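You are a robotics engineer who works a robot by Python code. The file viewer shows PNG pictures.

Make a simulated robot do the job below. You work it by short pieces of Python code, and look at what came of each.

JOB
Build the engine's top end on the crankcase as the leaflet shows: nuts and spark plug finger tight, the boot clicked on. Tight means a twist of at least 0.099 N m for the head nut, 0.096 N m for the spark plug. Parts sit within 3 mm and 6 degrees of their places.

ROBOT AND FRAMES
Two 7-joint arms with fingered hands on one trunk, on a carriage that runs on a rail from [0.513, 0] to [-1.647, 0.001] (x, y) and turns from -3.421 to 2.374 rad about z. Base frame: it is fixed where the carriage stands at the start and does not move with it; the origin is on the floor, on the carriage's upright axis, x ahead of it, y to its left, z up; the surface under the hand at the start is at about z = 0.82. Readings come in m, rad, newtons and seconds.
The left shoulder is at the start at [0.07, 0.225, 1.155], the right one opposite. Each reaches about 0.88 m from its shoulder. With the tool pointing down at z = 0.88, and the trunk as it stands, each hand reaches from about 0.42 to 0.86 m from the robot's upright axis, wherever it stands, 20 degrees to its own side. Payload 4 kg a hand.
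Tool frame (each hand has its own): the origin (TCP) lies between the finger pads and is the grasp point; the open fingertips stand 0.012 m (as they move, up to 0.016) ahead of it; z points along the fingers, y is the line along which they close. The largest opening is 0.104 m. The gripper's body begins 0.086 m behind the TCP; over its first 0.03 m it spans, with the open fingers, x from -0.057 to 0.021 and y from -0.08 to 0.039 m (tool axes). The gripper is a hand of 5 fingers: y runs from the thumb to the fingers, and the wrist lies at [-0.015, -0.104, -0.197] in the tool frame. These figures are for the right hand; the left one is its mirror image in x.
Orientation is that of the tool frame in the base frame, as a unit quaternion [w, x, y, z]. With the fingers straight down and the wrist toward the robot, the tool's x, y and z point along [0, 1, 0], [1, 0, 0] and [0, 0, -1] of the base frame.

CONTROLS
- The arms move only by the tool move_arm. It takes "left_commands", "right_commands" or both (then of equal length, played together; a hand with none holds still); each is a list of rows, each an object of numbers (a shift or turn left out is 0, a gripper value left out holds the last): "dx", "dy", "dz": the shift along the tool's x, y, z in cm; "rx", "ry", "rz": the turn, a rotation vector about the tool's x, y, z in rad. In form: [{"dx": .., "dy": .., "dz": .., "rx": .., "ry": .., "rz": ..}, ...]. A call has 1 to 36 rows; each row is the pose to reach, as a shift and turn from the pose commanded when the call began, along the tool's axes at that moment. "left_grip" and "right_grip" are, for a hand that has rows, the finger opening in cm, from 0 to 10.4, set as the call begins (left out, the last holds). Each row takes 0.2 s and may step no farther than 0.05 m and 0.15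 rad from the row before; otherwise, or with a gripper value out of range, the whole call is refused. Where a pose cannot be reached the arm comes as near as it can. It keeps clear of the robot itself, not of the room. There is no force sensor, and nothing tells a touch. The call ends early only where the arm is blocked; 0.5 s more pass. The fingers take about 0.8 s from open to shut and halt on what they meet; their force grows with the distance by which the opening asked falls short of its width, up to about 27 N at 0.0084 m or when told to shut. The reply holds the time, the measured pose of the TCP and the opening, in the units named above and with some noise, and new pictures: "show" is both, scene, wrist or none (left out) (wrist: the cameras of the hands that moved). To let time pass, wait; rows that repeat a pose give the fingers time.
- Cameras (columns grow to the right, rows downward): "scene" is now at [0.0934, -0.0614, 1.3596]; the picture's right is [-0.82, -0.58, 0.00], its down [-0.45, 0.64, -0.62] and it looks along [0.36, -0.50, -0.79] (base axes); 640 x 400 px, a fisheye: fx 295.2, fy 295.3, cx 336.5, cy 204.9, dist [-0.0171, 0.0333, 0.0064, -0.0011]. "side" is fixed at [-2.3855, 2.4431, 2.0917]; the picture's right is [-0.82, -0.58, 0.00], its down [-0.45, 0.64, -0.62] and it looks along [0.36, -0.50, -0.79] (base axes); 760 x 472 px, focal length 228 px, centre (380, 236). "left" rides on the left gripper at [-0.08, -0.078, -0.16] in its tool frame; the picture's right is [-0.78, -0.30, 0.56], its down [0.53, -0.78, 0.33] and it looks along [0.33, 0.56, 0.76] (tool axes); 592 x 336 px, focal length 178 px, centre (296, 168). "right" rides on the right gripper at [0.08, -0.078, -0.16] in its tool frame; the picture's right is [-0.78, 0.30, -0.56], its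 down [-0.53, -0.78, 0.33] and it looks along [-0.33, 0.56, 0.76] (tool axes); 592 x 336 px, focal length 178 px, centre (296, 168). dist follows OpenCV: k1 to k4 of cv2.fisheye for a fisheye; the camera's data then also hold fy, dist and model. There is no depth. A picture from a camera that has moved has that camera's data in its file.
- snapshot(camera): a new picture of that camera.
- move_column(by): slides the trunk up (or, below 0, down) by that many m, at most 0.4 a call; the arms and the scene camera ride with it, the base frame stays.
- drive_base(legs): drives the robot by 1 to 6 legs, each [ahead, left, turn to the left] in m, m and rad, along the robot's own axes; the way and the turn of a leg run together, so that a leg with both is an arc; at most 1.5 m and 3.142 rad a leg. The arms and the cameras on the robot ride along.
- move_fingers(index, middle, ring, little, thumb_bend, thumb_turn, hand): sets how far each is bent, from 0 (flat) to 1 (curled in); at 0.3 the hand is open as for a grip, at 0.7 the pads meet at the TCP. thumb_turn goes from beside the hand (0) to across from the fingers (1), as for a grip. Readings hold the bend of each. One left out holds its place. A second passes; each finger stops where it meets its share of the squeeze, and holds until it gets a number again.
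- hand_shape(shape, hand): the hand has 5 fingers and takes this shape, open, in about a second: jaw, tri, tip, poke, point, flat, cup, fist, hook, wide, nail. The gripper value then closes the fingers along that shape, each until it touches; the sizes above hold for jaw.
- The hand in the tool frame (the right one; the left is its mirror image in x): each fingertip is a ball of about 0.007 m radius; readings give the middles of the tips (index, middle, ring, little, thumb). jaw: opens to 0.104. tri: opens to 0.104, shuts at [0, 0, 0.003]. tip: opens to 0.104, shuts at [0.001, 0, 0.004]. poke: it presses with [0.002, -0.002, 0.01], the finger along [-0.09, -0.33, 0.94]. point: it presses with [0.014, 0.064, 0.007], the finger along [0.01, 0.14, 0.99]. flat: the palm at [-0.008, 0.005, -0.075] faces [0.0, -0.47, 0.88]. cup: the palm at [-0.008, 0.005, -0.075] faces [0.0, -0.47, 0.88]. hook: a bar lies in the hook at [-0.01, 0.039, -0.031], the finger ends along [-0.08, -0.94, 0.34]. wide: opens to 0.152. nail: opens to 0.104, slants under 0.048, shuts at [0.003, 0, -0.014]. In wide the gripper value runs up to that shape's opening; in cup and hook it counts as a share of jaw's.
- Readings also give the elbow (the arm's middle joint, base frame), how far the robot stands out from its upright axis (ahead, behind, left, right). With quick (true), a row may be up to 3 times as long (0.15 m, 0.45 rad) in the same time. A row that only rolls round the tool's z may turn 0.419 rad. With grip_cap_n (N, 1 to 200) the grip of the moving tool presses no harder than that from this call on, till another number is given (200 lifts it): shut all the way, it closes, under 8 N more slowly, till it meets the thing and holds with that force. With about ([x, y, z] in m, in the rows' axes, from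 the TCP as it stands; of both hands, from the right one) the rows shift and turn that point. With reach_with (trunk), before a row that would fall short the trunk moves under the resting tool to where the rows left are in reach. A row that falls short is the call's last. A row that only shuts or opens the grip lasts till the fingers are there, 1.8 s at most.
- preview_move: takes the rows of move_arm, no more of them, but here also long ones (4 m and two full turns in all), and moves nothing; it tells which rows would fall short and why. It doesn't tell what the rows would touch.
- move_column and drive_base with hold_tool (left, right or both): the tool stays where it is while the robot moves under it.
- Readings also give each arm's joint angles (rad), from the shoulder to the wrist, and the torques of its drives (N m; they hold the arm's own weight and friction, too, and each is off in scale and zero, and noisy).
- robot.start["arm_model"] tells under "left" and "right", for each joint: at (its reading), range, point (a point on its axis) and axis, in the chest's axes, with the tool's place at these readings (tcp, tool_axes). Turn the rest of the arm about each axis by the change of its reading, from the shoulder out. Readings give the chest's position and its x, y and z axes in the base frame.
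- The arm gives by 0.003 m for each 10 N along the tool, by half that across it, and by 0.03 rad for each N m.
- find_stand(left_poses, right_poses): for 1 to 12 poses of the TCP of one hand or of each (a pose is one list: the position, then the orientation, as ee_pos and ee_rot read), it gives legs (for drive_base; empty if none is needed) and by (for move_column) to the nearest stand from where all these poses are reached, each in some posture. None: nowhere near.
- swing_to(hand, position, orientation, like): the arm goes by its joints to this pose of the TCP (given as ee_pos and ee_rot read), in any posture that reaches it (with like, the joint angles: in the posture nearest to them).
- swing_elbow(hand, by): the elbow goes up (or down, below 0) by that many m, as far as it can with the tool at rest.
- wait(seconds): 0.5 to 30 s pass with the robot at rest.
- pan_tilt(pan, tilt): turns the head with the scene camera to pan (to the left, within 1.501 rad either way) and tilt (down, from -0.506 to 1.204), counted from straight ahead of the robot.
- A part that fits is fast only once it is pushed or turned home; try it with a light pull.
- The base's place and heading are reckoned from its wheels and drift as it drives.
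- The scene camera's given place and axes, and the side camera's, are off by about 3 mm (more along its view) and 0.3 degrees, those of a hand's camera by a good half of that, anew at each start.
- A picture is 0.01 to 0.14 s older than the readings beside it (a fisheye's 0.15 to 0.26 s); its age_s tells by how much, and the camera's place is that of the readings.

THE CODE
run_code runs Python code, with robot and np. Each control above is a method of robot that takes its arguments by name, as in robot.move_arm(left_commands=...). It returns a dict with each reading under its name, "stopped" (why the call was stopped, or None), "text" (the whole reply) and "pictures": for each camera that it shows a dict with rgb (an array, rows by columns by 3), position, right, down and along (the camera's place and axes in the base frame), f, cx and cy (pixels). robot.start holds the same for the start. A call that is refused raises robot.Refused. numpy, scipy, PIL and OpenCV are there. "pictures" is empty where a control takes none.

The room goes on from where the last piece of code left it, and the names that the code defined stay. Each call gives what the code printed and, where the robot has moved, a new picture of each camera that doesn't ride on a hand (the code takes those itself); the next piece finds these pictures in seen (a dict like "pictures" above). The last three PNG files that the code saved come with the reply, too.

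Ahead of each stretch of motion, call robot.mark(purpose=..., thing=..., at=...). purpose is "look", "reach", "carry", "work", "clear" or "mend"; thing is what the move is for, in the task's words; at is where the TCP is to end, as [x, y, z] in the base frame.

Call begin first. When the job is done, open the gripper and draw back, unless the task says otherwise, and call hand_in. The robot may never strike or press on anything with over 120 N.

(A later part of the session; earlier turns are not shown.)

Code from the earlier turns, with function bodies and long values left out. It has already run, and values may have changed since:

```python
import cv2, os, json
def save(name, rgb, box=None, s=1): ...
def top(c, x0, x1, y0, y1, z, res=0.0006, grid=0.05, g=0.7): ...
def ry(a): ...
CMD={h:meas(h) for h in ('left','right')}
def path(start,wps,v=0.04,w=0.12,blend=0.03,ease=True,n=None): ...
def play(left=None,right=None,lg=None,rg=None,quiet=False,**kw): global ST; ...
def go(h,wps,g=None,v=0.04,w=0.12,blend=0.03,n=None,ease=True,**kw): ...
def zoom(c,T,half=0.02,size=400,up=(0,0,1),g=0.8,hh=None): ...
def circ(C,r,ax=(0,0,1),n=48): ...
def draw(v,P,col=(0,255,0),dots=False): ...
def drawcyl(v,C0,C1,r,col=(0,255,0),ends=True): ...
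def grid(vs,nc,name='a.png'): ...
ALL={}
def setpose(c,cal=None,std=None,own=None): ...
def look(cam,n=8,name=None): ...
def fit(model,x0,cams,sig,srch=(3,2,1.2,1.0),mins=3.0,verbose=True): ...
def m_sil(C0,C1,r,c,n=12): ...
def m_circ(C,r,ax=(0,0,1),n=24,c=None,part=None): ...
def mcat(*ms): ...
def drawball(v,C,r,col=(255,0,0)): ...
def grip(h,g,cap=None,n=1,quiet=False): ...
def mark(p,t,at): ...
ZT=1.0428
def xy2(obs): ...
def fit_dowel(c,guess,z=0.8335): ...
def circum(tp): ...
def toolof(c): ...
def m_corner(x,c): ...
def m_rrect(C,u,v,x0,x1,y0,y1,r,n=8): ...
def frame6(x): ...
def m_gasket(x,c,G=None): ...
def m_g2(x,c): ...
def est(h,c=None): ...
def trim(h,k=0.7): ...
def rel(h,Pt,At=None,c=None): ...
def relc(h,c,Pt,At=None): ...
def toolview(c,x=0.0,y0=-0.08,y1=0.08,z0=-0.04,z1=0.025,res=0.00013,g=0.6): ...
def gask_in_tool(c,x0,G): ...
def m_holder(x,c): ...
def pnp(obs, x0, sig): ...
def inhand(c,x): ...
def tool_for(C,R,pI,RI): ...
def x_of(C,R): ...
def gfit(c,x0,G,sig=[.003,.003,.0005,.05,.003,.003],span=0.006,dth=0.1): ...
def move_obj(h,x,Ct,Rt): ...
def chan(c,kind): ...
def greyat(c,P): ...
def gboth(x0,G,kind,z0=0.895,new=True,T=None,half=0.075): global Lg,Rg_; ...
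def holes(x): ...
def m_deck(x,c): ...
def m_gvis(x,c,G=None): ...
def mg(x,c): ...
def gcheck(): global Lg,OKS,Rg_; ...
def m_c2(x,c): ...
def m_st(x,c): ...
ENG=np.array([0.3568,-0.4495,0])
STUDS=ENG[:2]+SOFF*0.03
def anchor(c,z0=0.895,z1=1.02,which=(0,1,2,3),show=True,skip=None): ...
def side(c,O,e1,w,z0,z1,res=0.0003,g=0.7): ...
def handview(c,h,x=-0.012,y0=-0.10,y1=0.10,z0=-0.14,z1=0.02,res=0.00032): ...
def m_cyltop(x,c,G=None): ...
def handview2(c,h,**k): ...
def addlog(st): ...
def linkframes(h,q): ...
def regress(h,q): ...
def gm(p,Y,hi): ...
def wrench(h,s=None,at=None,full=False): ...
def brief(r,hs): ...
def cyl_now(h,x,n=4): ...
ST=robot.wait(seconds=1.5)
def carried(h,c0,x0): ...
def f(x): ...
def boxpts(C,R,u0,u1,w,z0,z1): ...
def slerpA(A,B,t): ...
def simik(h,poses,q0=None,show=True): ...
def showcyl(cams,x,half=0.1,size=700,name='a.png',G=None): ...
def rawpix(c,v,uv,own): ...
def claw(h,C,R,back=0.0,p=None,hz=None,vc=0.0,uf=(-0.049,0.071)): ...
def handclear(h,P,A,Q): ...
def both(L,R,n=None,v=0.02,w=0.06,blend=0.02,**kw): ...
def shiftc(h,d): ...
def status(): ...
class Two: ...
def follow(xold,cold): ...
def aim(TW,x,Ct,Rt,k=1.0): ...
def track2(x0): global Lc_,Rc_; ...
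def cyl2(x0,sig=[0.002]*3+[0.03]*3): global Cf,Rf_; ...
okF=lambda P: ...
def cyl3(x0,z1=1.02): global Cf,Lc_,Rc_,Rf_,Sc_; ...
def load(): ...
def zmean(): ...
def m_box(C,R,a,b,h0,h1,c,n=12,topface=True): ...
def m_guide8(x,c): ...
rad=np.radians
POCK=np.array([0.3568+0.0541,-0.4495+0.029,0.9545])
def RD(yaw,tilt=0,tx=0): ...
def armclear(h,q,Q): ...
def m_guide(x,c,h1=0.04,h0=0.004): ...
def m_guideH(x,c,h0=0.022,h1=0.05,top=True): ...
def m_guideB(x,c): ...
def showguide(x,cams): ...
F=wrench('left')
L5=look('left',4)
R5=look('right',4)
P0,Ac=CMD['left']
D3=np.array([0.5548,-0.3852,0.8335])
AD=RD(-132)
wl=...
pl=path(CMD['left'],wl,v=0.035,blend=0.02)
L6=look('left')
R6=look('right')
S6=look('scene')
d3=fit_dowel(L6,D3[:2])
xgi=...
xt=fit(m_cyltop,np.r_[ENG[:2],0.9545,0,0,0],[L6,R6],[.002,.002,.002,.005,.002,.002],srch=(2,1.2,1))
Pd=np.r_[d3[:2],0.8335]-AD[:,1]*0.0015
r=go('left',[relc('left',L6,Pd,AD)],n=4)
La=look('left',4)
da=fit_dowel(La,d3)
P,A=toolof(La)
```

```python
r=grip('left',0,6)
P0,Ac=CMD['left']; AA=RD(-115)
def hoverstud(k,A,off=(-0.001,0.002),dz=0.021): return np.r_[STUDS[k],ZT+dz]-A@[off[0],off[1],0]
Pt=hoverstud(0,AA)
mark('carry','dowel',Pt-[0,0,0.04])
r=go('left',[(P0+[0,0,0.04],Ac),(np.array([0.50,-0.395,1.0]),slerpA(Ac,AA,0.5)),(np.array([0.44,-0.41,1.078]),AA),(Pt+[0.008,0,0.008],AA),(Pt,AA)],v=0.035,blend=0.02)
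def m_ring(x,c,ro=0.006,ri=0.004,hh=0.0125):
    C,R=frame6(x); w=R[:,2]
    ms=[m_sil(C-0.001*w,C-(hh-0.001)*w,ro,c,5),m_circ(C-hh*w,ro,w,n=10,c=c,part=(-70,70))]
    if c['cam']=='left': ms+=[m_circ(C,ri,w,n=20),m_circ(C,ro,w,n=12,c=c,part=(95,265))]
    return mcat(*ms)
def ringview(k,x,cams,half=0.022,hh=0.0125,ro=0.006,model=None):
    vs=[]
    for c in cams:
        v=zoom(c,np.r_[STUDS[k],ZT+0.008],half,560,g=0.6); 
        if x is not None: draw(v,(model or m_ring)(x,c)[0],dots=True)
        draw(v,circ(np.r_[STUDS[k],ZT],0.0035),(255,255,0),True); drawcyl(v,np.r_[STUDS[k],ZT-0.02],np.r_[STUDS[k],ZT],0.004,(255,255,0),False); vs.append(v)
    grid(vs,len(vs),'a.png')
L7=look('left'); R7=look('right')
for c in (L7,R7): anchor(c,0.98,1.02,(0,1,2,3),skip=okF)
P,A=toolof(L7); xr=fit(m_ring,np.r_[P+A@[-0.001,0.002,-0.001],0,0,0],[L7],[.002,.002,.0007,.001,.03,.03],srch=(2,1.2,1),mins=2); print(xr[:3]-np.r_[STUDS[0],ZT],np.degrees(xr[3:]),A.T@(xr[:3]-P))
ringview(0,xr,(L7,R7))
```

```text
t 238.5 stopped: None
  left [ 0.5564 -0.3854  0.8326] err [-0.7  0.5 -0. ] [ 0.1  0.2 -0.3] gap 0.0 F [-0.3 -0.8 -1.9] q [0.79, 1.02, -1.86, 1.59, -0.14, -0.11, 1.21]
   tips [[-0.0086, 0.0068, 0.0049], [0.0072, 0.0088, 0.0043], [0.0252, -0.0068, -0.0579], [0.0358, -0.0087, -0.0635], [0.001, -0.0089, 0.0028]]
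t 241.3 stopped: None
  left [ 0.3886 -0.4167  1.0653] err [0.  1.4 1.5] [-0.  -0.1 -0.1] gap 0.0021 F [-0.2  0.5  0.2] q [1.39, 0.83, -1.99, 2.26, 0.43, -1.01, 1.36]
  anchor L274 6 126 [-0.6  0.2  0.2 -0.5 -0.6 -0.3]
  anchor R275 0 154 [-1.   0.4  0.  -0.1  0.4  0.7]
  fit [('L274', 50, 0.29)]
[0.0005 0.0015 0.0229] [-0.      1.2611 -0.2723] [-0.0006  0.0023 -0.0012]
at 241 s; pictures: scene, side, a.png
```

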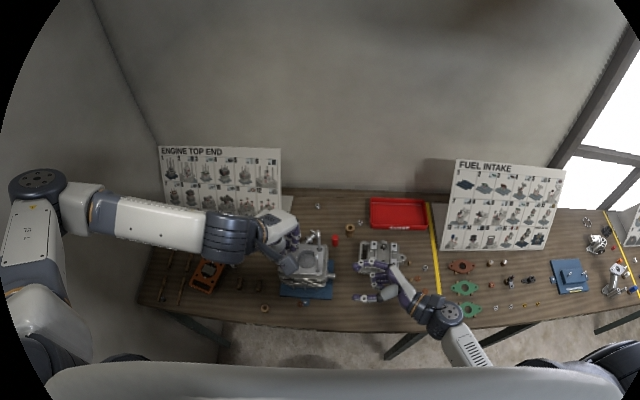

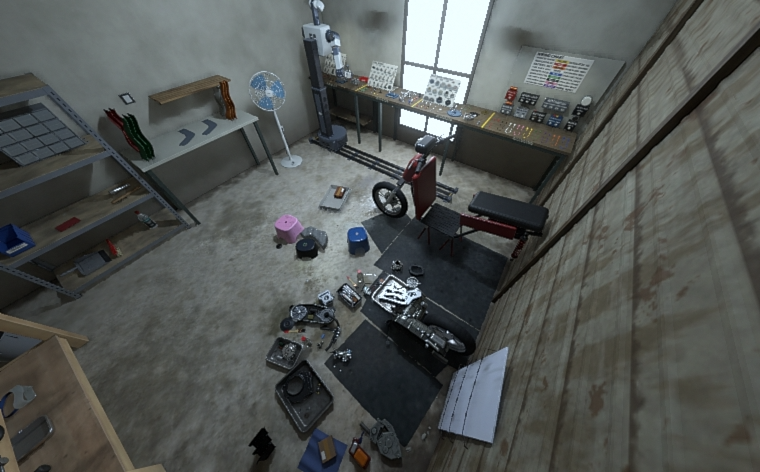

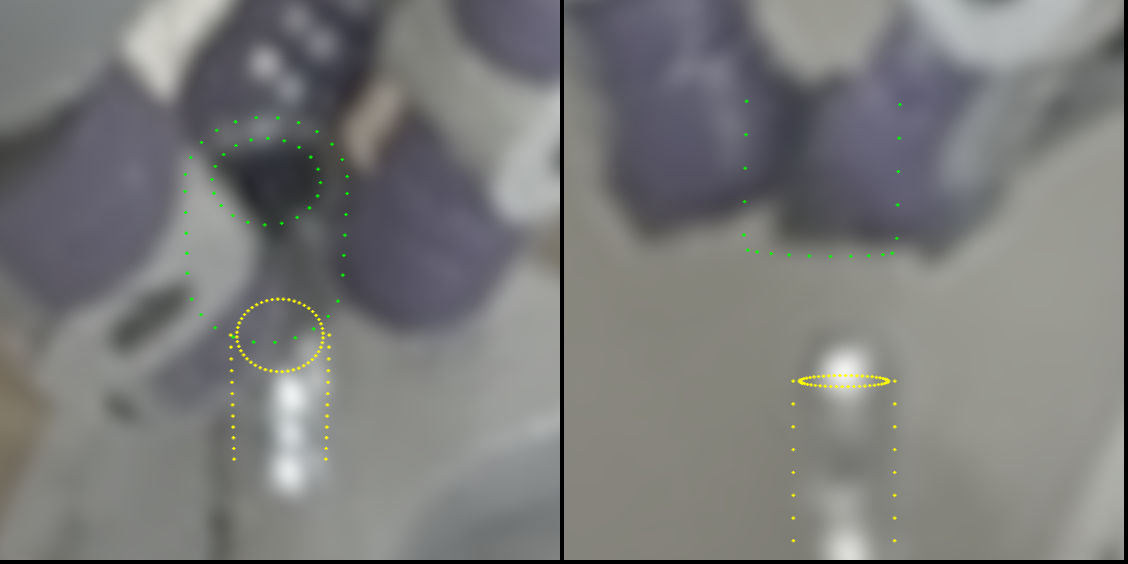

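```python
def stretch(v,lo=1,hi=99):
    a=v['rgb'].astype(float); l,h=np.percentile(a,lo),np.percentile(a,hi); v['rgb']=np.clip((a-l)/(h-l)*255,0,255).astype(np.uint8).copy(); return v
L7b=look('left',24); R7b=look('right',24)
for c,c0 in ((L7b,L7),(R7b,R7)): c['own']=c0['own']; setpose(c)
vs=[]
for c in (L7b,R7b):
    v=stretch(zoom(c,np.r_[STUDS[0],ZT+0.013],0.02,640,g=0.7),0.5,96); P,A=toolof(L7b)
    for t in np.array(ST['left_fingertips'])[[0,1,4]]: drawball(v,P+A@t,0.007)
    vs.append(v)
grid(vs,2,'a.png'); print(ST['left_fingertips'])
```

```text
[[-0.0091, 0.0082, 0.0044], [0.0086, 0.0086, 0.0039], [0.0258, -0.0045, -0.065], [0.0382, -0.0057, -0.0696], [0.0005, -0.0087, 0.0039]]
at 241 s; pictures: a.png
```

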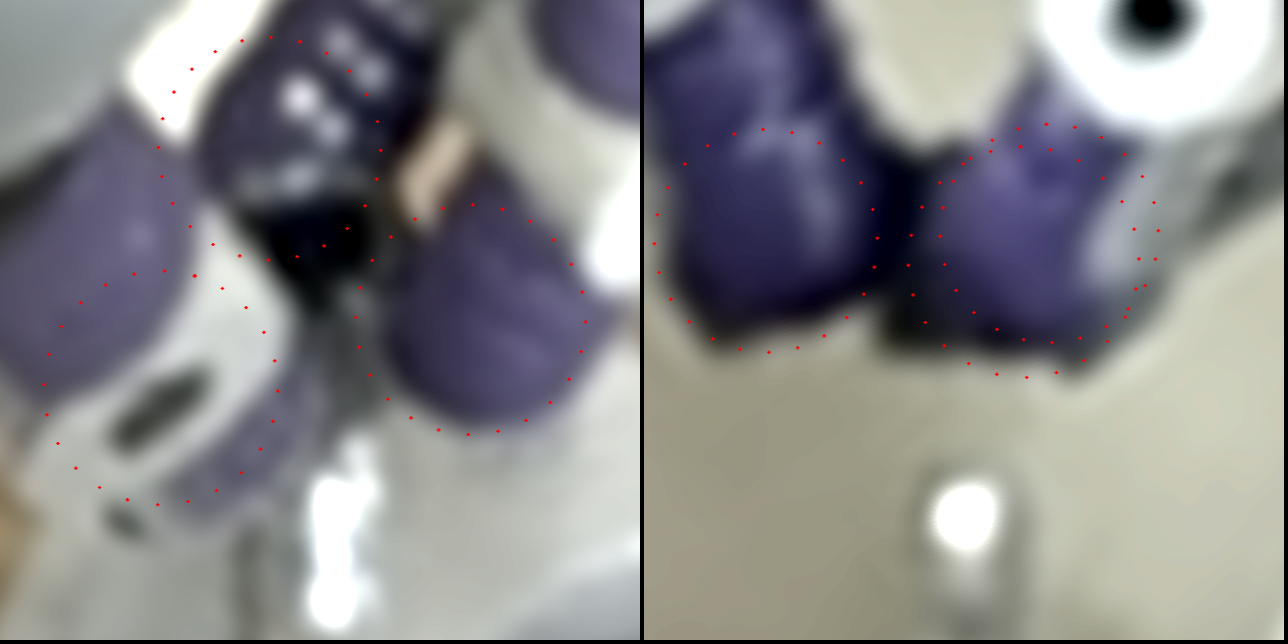

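```python
P0,Ac=CMD['left']; dd=np.array([-0.0011,0.0003,0])
r=play(left=[(P0+dd+[0,0,-0.003],Ac)]+path((P0+dd+[0,0,-0.003],Ac),[(P0+dd+[0,0,-0.02],Ac)],n=4))
L8=look('left',6); R8=look('right',6); print(ST['left_fingertips'])
grid([zoom(c,np.r_[STUDS[0],ZT],0.025,560,g=0.6) for c in (L8,R8)],2,'a.png')
```

```text
t 242.7 stopped: None
  left [ 0.3883 -0.4181  1.0448] err [ 0.8 -0.3  1. ] [-0.2  0.  -0.2] gap 0.0024 F [-0.9  0.1 -0.6] q [1.33, 0.82, -1.99, 2.22, 0.37, -0.99, 1.38]
[[-0.0091, 0.0082, 0.0044], [0.0086, 0.0086, 0.0039], [0.0258, -0.0045, -0.065], [0.0382, -0.0057, -0.0696], [0.0008, -0.0096, 0.0029]]
at 243 s; pictures: scene, side, a.png
```

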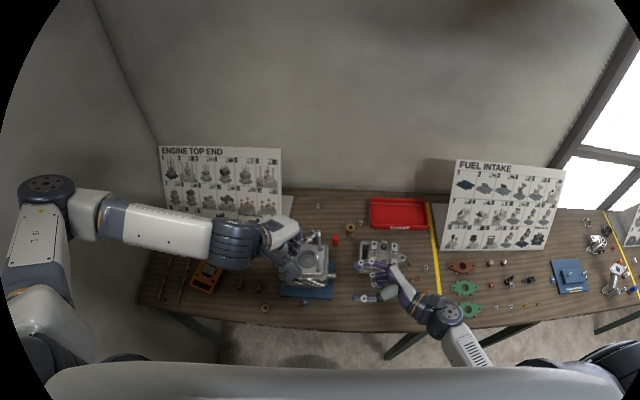

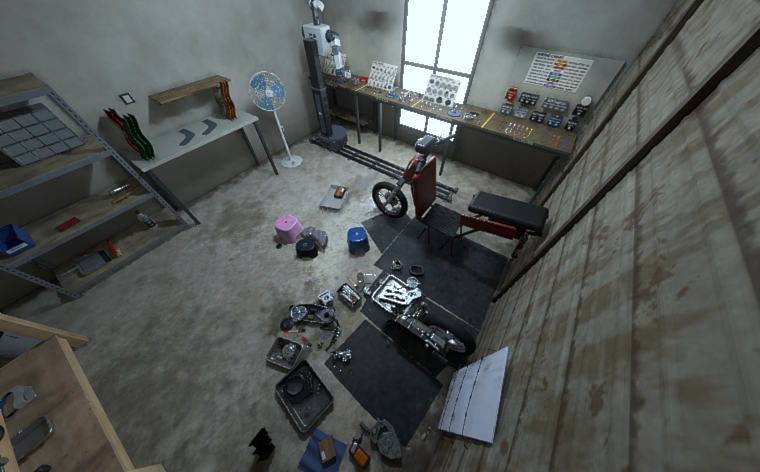

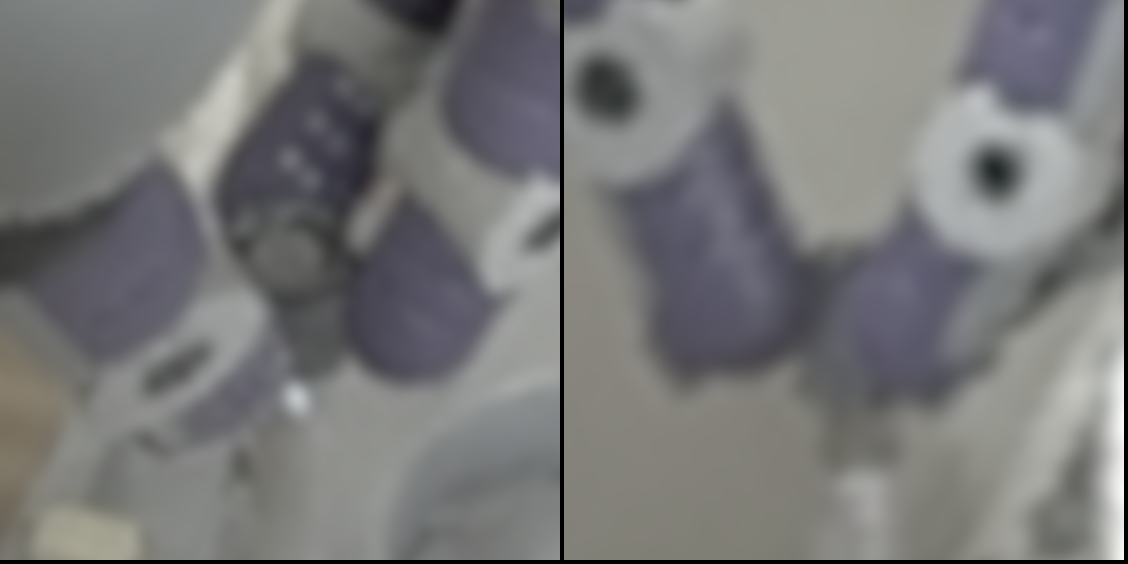

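```python
P0,Ac=CMD['left']
r=go('left',[(P0+[0,0,-0.018],Ac)],n=3)
r=grip('left',2.6,6,quiet=True)
R9=look('right')
for n in ('S6','R7'): pass
c=ALL['S236']
top(c,0.72,0.92,-0.55,-0.28,0.828,res=0.0004).save('b.png')
grid([zoom(R9,np.r_[STUDS[0],0.99],0.05,500,g=0.6),zoom(ALL['R232'],[0.818,-0.33,0.83],0.07,500)],2,'a.png')
```

```text
t 243.7 stopped: None
  left [ 0.3868 -0.4172  1.0269] err [-0.7  0.6  1.1] [-0.  -0.1 -0.1] gap 0.0026 F [-2.  -0.7 -1.6] q [1.29, 0.8, -1.99, 2.18, 0.33, -0.97, 1.39]
at 245 s; pictures: scene, side, b.png, a.png
```

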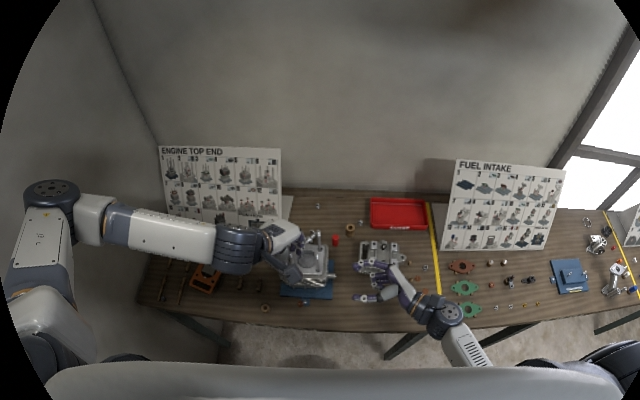

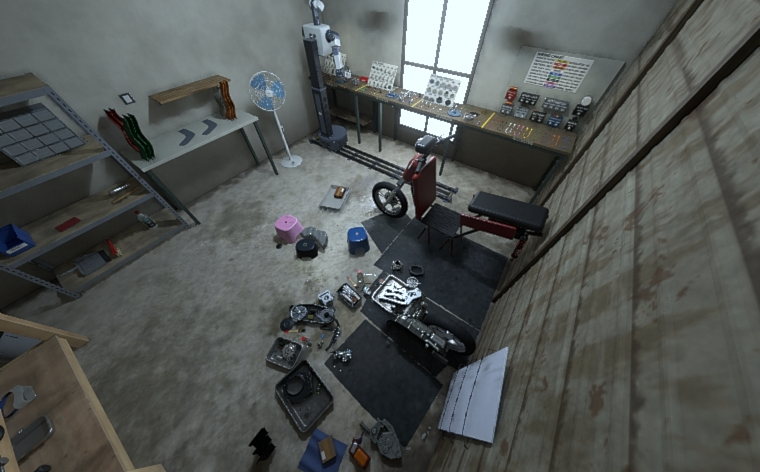

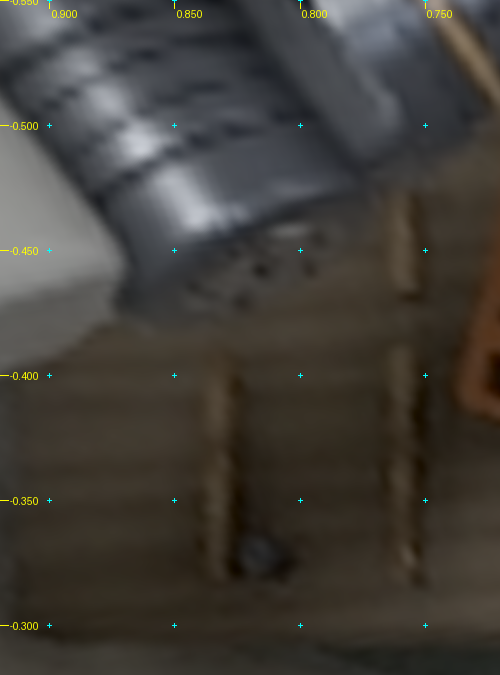

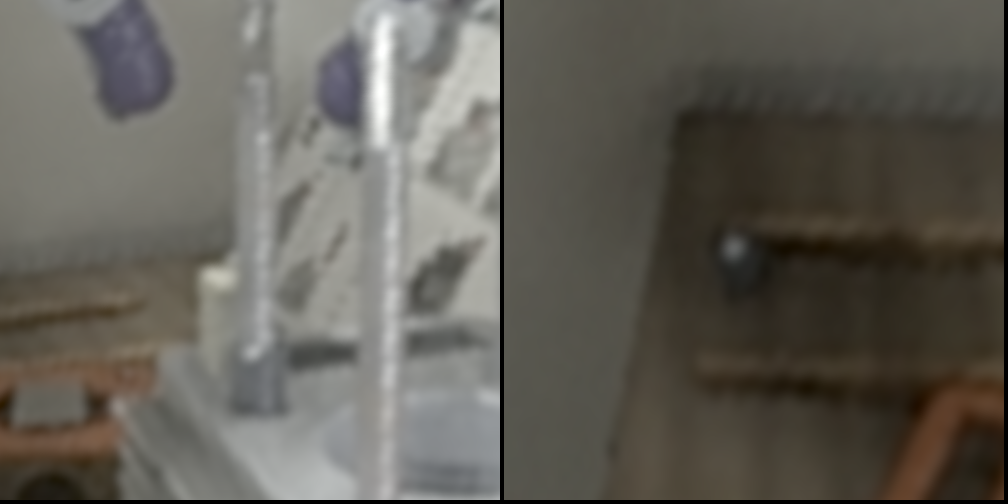

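```python
R9=look('right',16); L9=look('left',12)
anchor(R9,0.98,1.01,(0,1,2,3),skip=okF); anchor(L9,0.975,1.01,(0,1,2,3),skip=okF)
def dowelcheck(k,cams,zb=0.9548):
    vs=[]
    for c in cams:
        v=stretch(zoom(c,np.r_[STUDS[k],zb+0.005],0.018,560,g=0.7))
        for hh,col in ((0,(0,255,255)),(0.0062,(0,255,0)),(0.0125,(255,0,0))): draw(v,circ(np.r_[STUDS[k],zb+hh],0.006,n=24),col,True)
        vs.append(v)
    grid(vs,len(vs),'a.png')
dowelcheck(0,(R9,L9))
```

```text
anchor R281 0 156 [-1.2  0.8 -0.  -0.1  0.6  0.9]
  anchor L282 5 137 [ 0.2  0.2 -0.3 -0.7  0.4  0.3]
at 245 s; pictures: a.png
```

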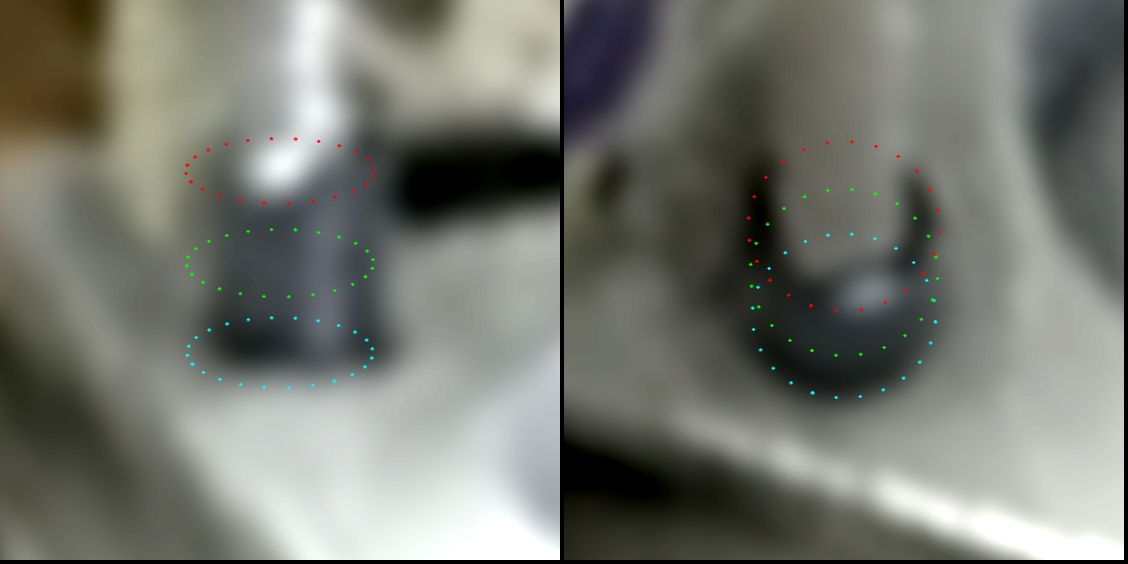

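```python
dowelcheck(0,(ALL['R210'],ALL['R213']),zb=0.8843); 
vs=[]
for c in (ALL['R210'],ALL['R213']):
  for k in (0,3):
    v=stretch(zoom(c,np.r_[STUDS[k],0.889],0.018,380,g=0.7))
    for hh,col in ((0,(0,255,255)),(0.0055,(0,255,0)),(0.0117,(255,0,0))): draw(v,circ(np.r_[STUDS[k],0.8843+hh],0.006,n=24),col,True)
    vs.append(v)
grid(vs,4,'a.png')
print(ST['text'][-900:])
```

```text
, 0.35, -0.03]
left_elbow: [0.741, -0.2916, 1.3496]
right_ee_pos: [0.2328, -0.3867, 0.9729]
right_ee_rot: [0.001, 0.775, 0.0, 0.631]
right_finger_gap: 0.0637
right_shape: tri
right_bend: [0.46, 0.46, 0.95, 0.96, 0.46, 0.99]
right_fingertips: [[0.009, 0.038, 0.0041], [-0.0088, 0.038, 0.0036], [-0.0234, -0.0071, -0.0563], [-0.0361, -0.0079, -0.0622], [0.0002, -0.0385, 0.0029]]
right_joint angles: [-0.321, 0.328, -0.276, 1.665, 1.972, -0.572, -0.443]
right_joint torques: [2.14, 3.29, 1.75, 8.52, 0.58, -0.32, 0.06]
right_elbow: [-0.0595, 0.0015, 1.1149]
left joints allow a turn about the tool's z of: [0.873, -1.92]
trunk travel left (down, up): [-0.921, 0.019]
robot x, y, heading: [0.2697, -0.0009, -1.528]
stands out: [0.482, 0.228, 0.531, 2.14]
chest position: [0.2711, -0.0001, 1.4269]
chest axes: [[0.0378, -0.9993, 0.0], [0.9993, 0.0378, 0.0], [0.0, 0.0, 1.0]]
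head pan, tilt: [0.002, 0.93]
at 245 s; pictures: a.png
```

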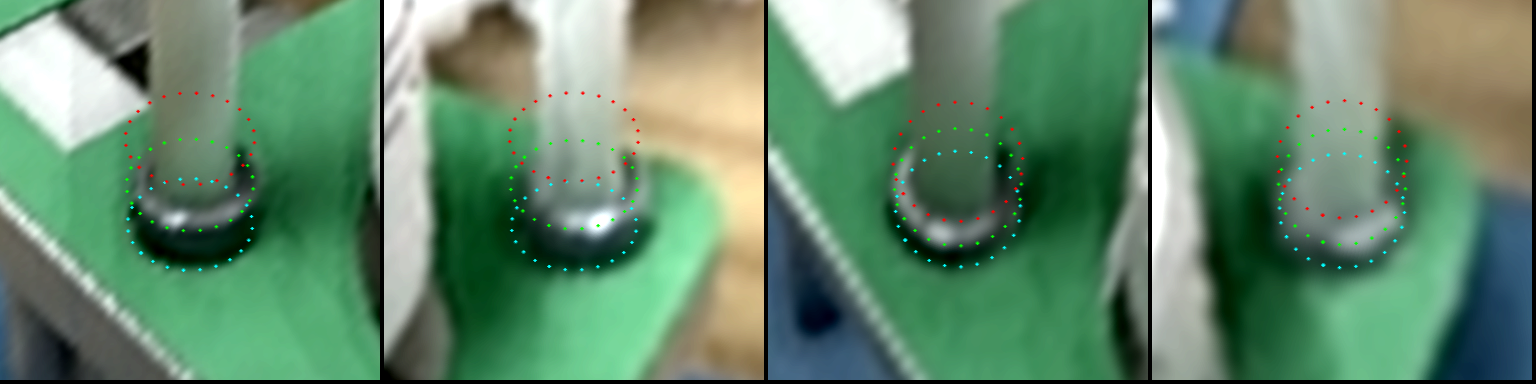

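```python
Ab=RD(-115); At=Ab@ry(rad(-22))
Pp=np.r_[STUDS[0],0.9725]-0.0028*Ab[:,1]+0.002*Ab[:,0]
mark('work','dowel',Pp)
tg=relc('left',L9,Pp,At)
pl=path(CMD['left'],[(tg[0]+[0,0,0.025],slerpA(Ab,At,0.85)),tg],n=6,v=0.012)
print([round(1000*min(handclear('left',P,A,np.r_[s_,1.046]) for s_ in STUDS)) for P,A in pl])
r=play(left=pl)
La=look('left',6); Ra=look('right',6); P,A=toolof(La); print(P-Pp)
grid([zoom(La,np.r_[STUDS[0],0.97],0.035,560,g=0.6),zoom(Ra,np.r_[STUDS[0],1.0],0.06,560,g=0.6)],2,'a.png')
```

```text
[37, 28, 21, 16, 11, 9]
t 246.7 stopped: None
  left [ 0.3919 -0.418   0.9723] err [1.8 0.5 1.4] [0.  0.2 0.1] gap 0.0249 F [-1.3 -2.2 -0.4] q [1.15, 0.9, -1.98, 1.93, 0.36, -0.37, 1.43]
[ 0.0015 -0.0004 -0.0005]
at 247 s; pictures: scene, side, a.png
```

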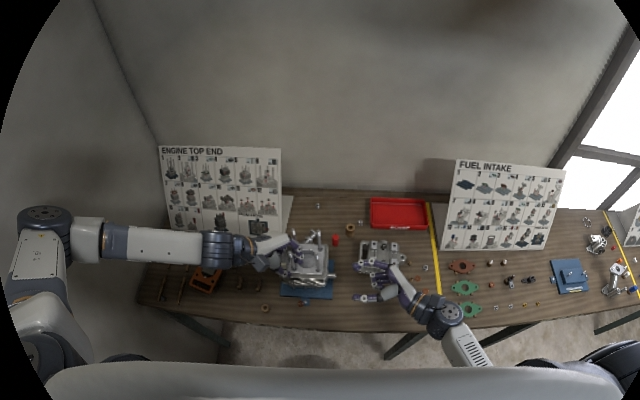

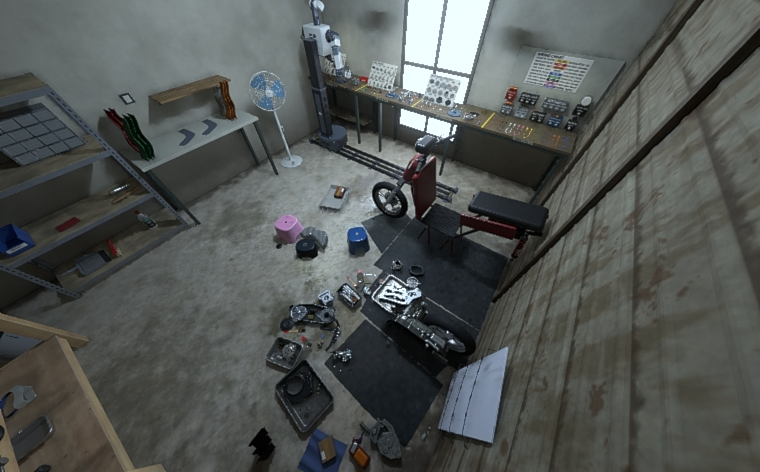

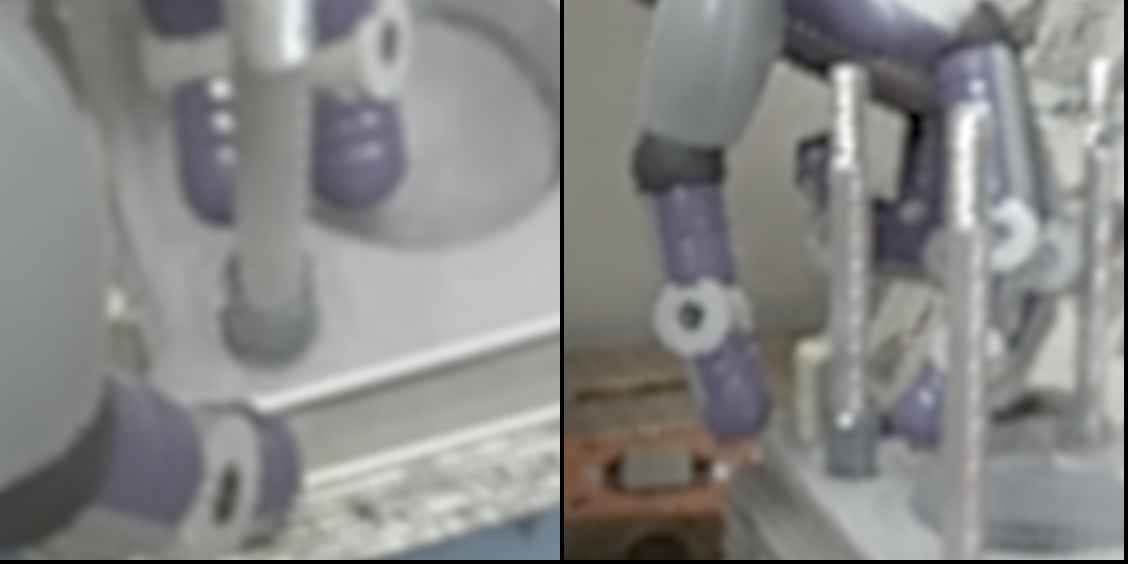

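```python
P0,Ac=CMD['left']; P0=P0+[-0.001,0,-0.0005]
r=play(left=[(P0,Ac)]*3,lg=0,grip_cap_n=6); print(ST['left_fingertips'])
r=play(left=[(P0+d,Ac) for d in ([0.0015,0,-0.001],[0,0.0015,-0.002],[-0.0015,0,-0.003],[0,-0.0015,-0.0035],[0,0,-0.004])]); print(ST['left_fingertips'])
r=play(left=[(P0+[0,0,0.0],Ac),(P0+[0,0,0.008],Ac)],lg=2.6)
La=look('left',8); Ra=look('right',8); anchor(Ra,0.98,1.01,(0,2,3),skip=okF); anchor(La,0.975,1.0,(0,2),skip=okF); dowelcheck(0,(Ra,La))
```

```text
t 247.8 stopped: None
  left [ 0.3887 -0.4192  0.9703] err [-0.4 -0.7 -0.1] [0.1 0.1 0. ] gap 0.0001 F [-0.4 -0.4 -1.4] q [1.15, 0.9, -1.98, 1.93, 0.36, -0.37, 1.43]
[[-0.0092, 0.006, 0.0051], [0.0087, 0.0095, 0.0045], [0.0246, -0.0071, -0.0549], [0.0362, -0.0074, -0.0608], [-0.0001, -0.009, 0.0039]]
t 249.4 stopped: None
  left [ 0.3916 -0.4177  0.9705] err [2.5 0.8 4.1] [-0.5 -0.3 -0.1] gap 0.0001 F [-2.4 -3.6 -8.7] q [1.14, 0.9, -1.97, 1.93, 0.35, -0.38, 1.43]
[[-0.0087, 0.002, 0.0044], [0.01, 0.0074, 0.002], [0.0258, -0.0052, -0.0647], [0.0383, -0.0058, -0.0704], [0.0001, -0.0043, 0.0022]]
t 250.3 stopped: None
  left [ 0.3877 -0.4176  0.979 ] err [-1.4  0.9  0.6] [-0.2  0.  -0.3] gap 0.0248 F [ 1.8 -2.1  2.4] q [1.16, 0.9, -1.98, 1.95, 0.38, -0.39, 1.42]
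  anchor R286 0 119 [ 0.3  0.2 -0.  -0.5  0.2  0.5]
  anchor L285 16 80 [ 0.2 -0.1  0.4 -0.3 -0.7 -0.4]
at 250 s; pictures: scene, side, a.png
```

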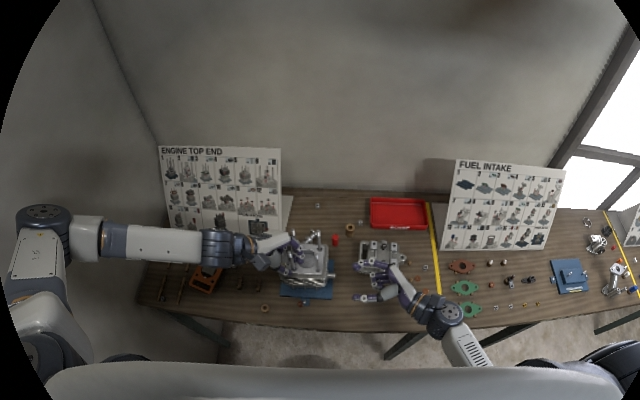

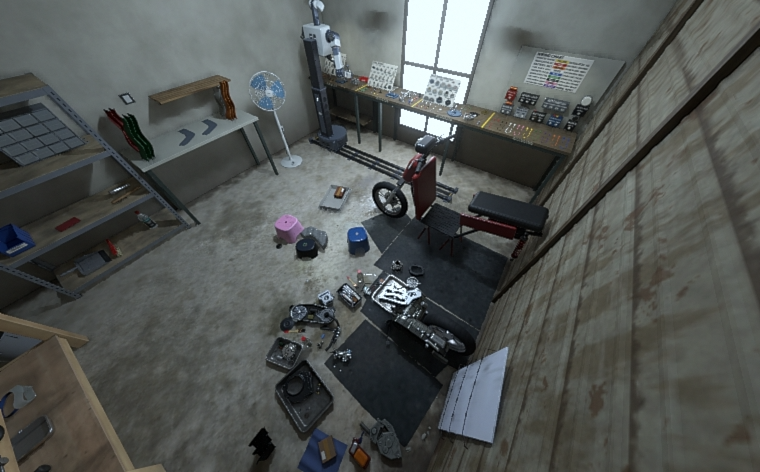

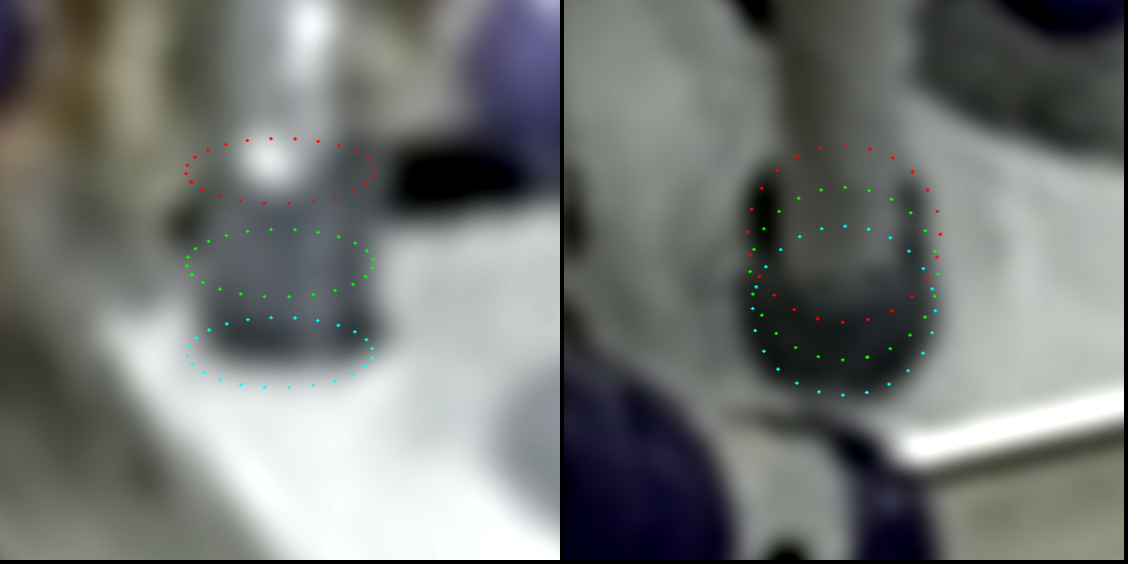

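```python
La=look('left',24); anchor(La,0.975,1.0,(0,2),skip=okF)
ims=[]
for c in (La,ALL['L263'],ALL['L261'],ALL['L282']):
    row=[]
    for k in range(4):
        a=np.array(top(c,STUDS[k][0]-0.012,STUDS[k][0]+0.012,STUDS[k][1]-0.012,STUDS[k][1]+0.012,0.9548,res=0.00008,grid=0,g=0.7)).astype(float)
        l,h=np.percentile(a,1),np.percentile(a,99); a=np.clip((a-l)/(h-l+1e-6)*255,0,255).astype(np.uint8).copy()
        for rr in (0.004,0.0063):
            for t in np.arange(0,6.28,0.3): cv2.circle(a,(int(150+rr/0.00008*np.cos(t)),int(150+rr/0.00008*np.sin(t))),1,(0,255,0),-1)
        row.append(a)
    ims.append(np.concatenate(row,1))
save('a.png',np.concatenate(ims,0))
```

```text
anchor L287 16 80 [ 0.2 -0.1  0.4 -0.3 -0.7 -0.4]
at 250 s; pictures: a.png
```

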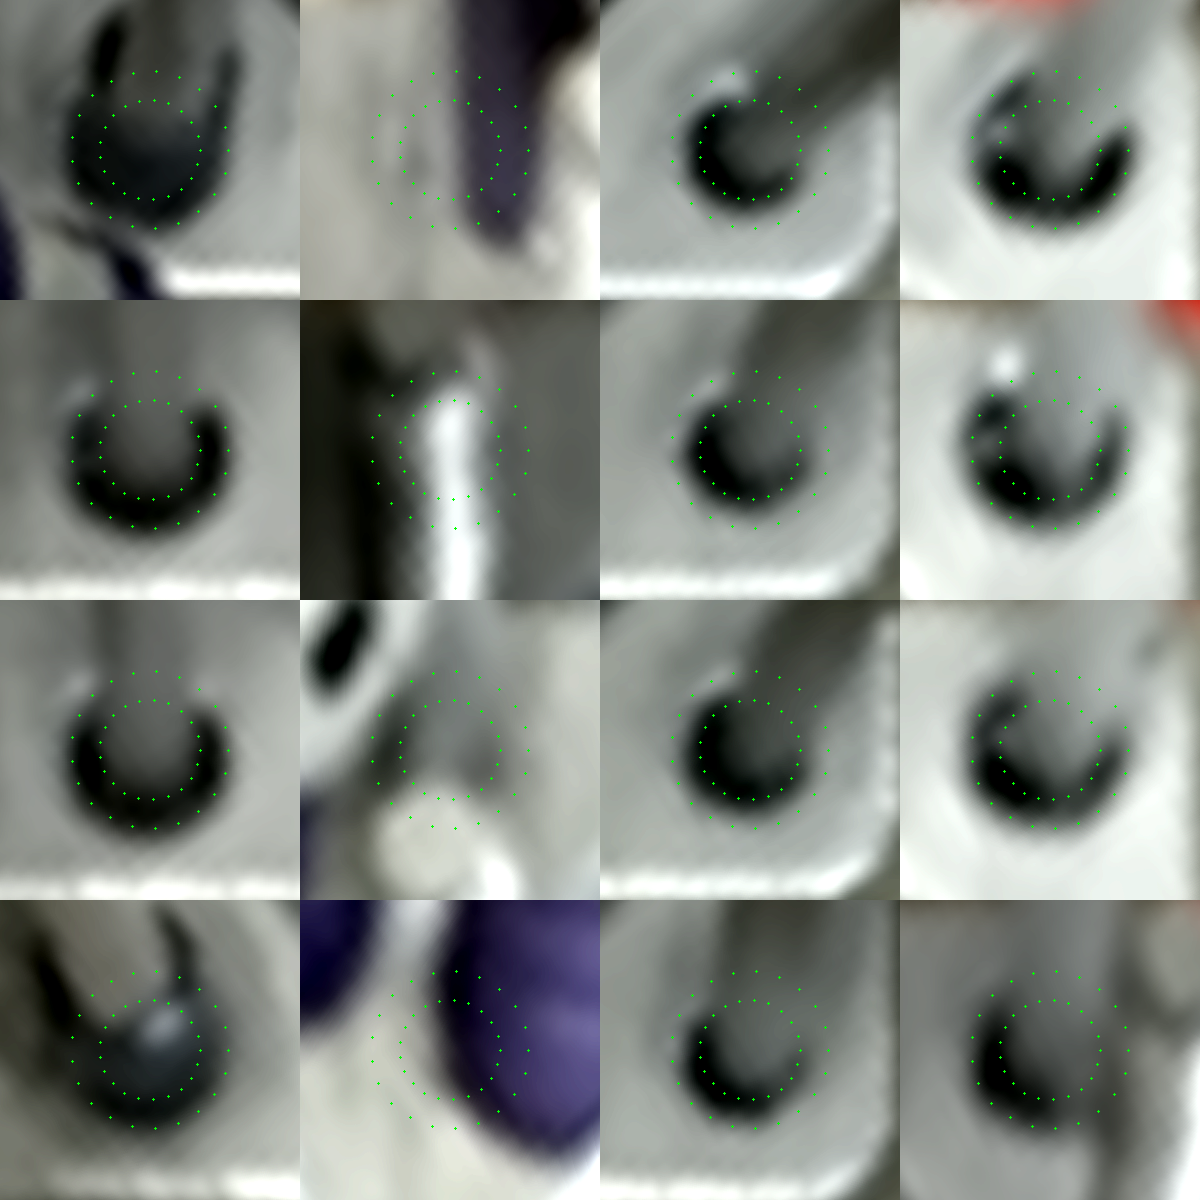

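```python
print(ST['left_bend'])
tg=relc('left',La,np.r_[STUDS[0],0.9708]-0.0028*Ab[:,1]+0.001*Ab[:,0])
r=go('left',[tg],n=2,grip_cap_n=3)
b0=ST['left_bend']
ST=robot.move_fingers(hand='left',index=0.68); print(ST['left_fingertips'],ST['left_bend'],wrench('left'))
Ra=look('right',8); Lb=look('left',8); anchor(Ra,0.98,1.01,(0,2,3),skip=okF); anchor(Lb,0.975,1.0,(0,2),skip=okF); dowelcheck(0,(Ra,Lb))
```

```text
[0.59, 0.6, 0.95, 0.96, 0.62, 1.0]
t 251.2 stopped: None
  left [ 0.3888 -0.4177  0.9728] err [-2.   1.6  1.7] [-0.4  0.2 -0.2] gap 0.026 F [-0.2 -6.1 -2.6] q [1.14, 0.9, -1.97, 1.93, 0.36, -0.37, 1.42]
[[-0.007, 0.0173, 0.0038], [0.0074, 0.0186, 0.0033], [0.0247, -0.0066, -0.0553], [0.0369, -0.0076, -0.0614], [0.0001, -0.0217, 0.0032]] [0.62, 0.62, 0.95, 0.96, 0.6, 1.0] [ 0.0249 -4.4326 -1.3925]
  anchor R288 0 117 [-0.2 -0.5 -0.  -0.8  0.4  1.7]
  anchor L289 18 77 [-1.8  0.  -0.5  0.4 -0.4  1.3]
at 253 s; pictures: scene, side, a.png
```

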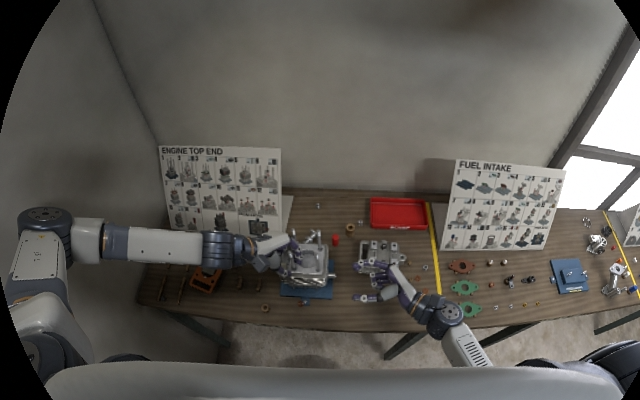

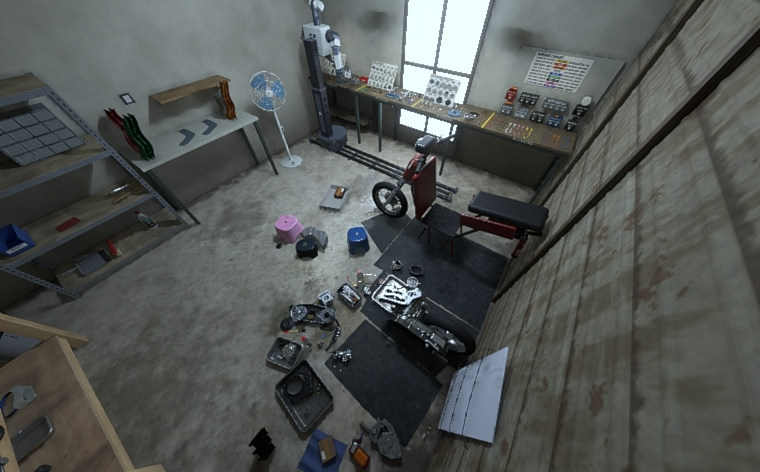

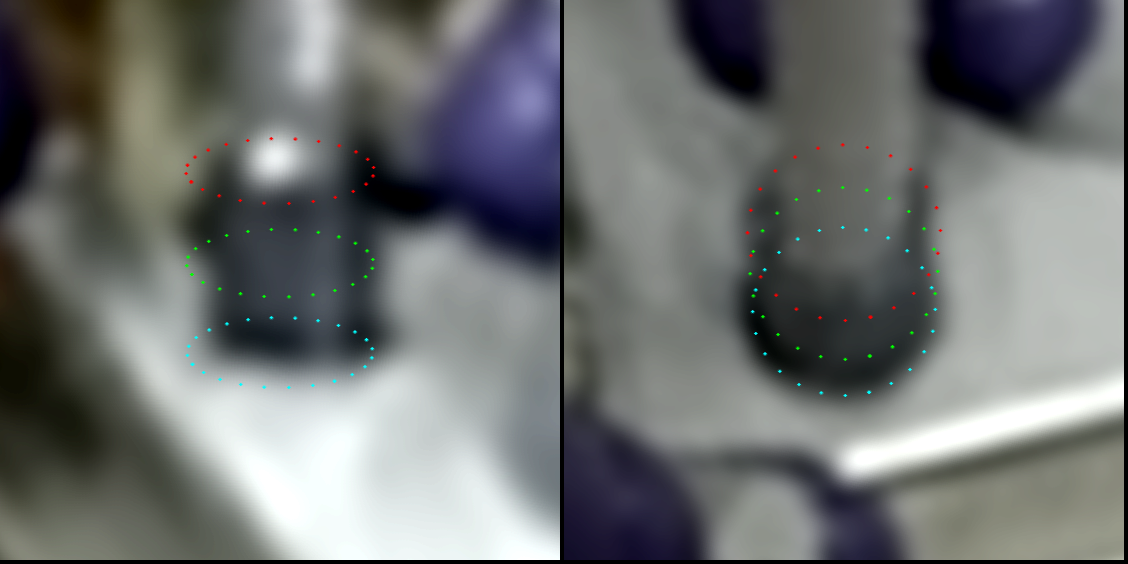

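```python
Ab=RD(-86); At=Ab@ry(rad(-22))
Pp=np.r_[STUDS[0],0.9712]-0.0015*Ab[:,1]+0.0012*Ab[:,0]
Pc=Pp+[0,0,-0.0008]
r=go('left',[(Pc,At)],n=5,g=1.2,grip_cap_n=6)
Lb=look('left',4); anchor(Lb,0.975,1.0,(0,2),skip=okF); P,A=toolof(Lb); print('off',(P-Pp)*1000, ST['left_fingertips'])
Pc=Pc+0.7*(Pp-P)
rows=[(Pc+0.0033*np.array([np.cos(t),np.sin(t),0]),At) for t in np.linspace(0,2*np.pi,9)]+[(Pc,At)]
r=play(left=rows)
Ra=look('right',8); Lb=look('left',8); anchor(Ra,0.98,1.01,(0,2,3),skip=okF); anchor(Lb,0.975,1.0,(0,2),skip=okF); dowelcheck(0,(Ra,Lb))
```

```text
t 254.1 stopped: None
  left [ 0.3876 -0.4177  0.9714] err [-0.3  0.2  1. ] [-0.4  0.1  0. ] gap 0.0122 F [-1.  -1.  -1.4] q [0.8, 0.88, -1.66, 2.07, 0.01, -0.9, 1.9]
  anchor L290 53 76 [-0.8 -0.1  0.  -0.7 -0.1  0.2]
off [ 0.8132  0.8179 -0.326 ] [[-0.0087, 0.013, 0.0028], [0.0093, 0.0126, 0.0042], [0.0259, -0.0067, -0.0562], [0.0355, -0.0083, -0.0616], [-0.0002, -0.0142, 0.0022]]
t 256.6 stopped: None
  left [ 0.3869 -0.4184  0.9718] err [-0.4  0.1  1.2] [-0.   0.1 -0. ] gap 0.0116 F [-1.  -0.8 -1.4] q [0.82, 0.88, -1.69, 2.07, 0.02, -0.9, 1.9]
  anchor R291 0 120 [-0.4  0.  -0.  -0.8  0.5  0.1]
  anchor L292 53 80 [ 0.1  0.4  0.8 -0.8 -0.3  1.6]
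at 257 s; pictures: scene, side, a.png
```

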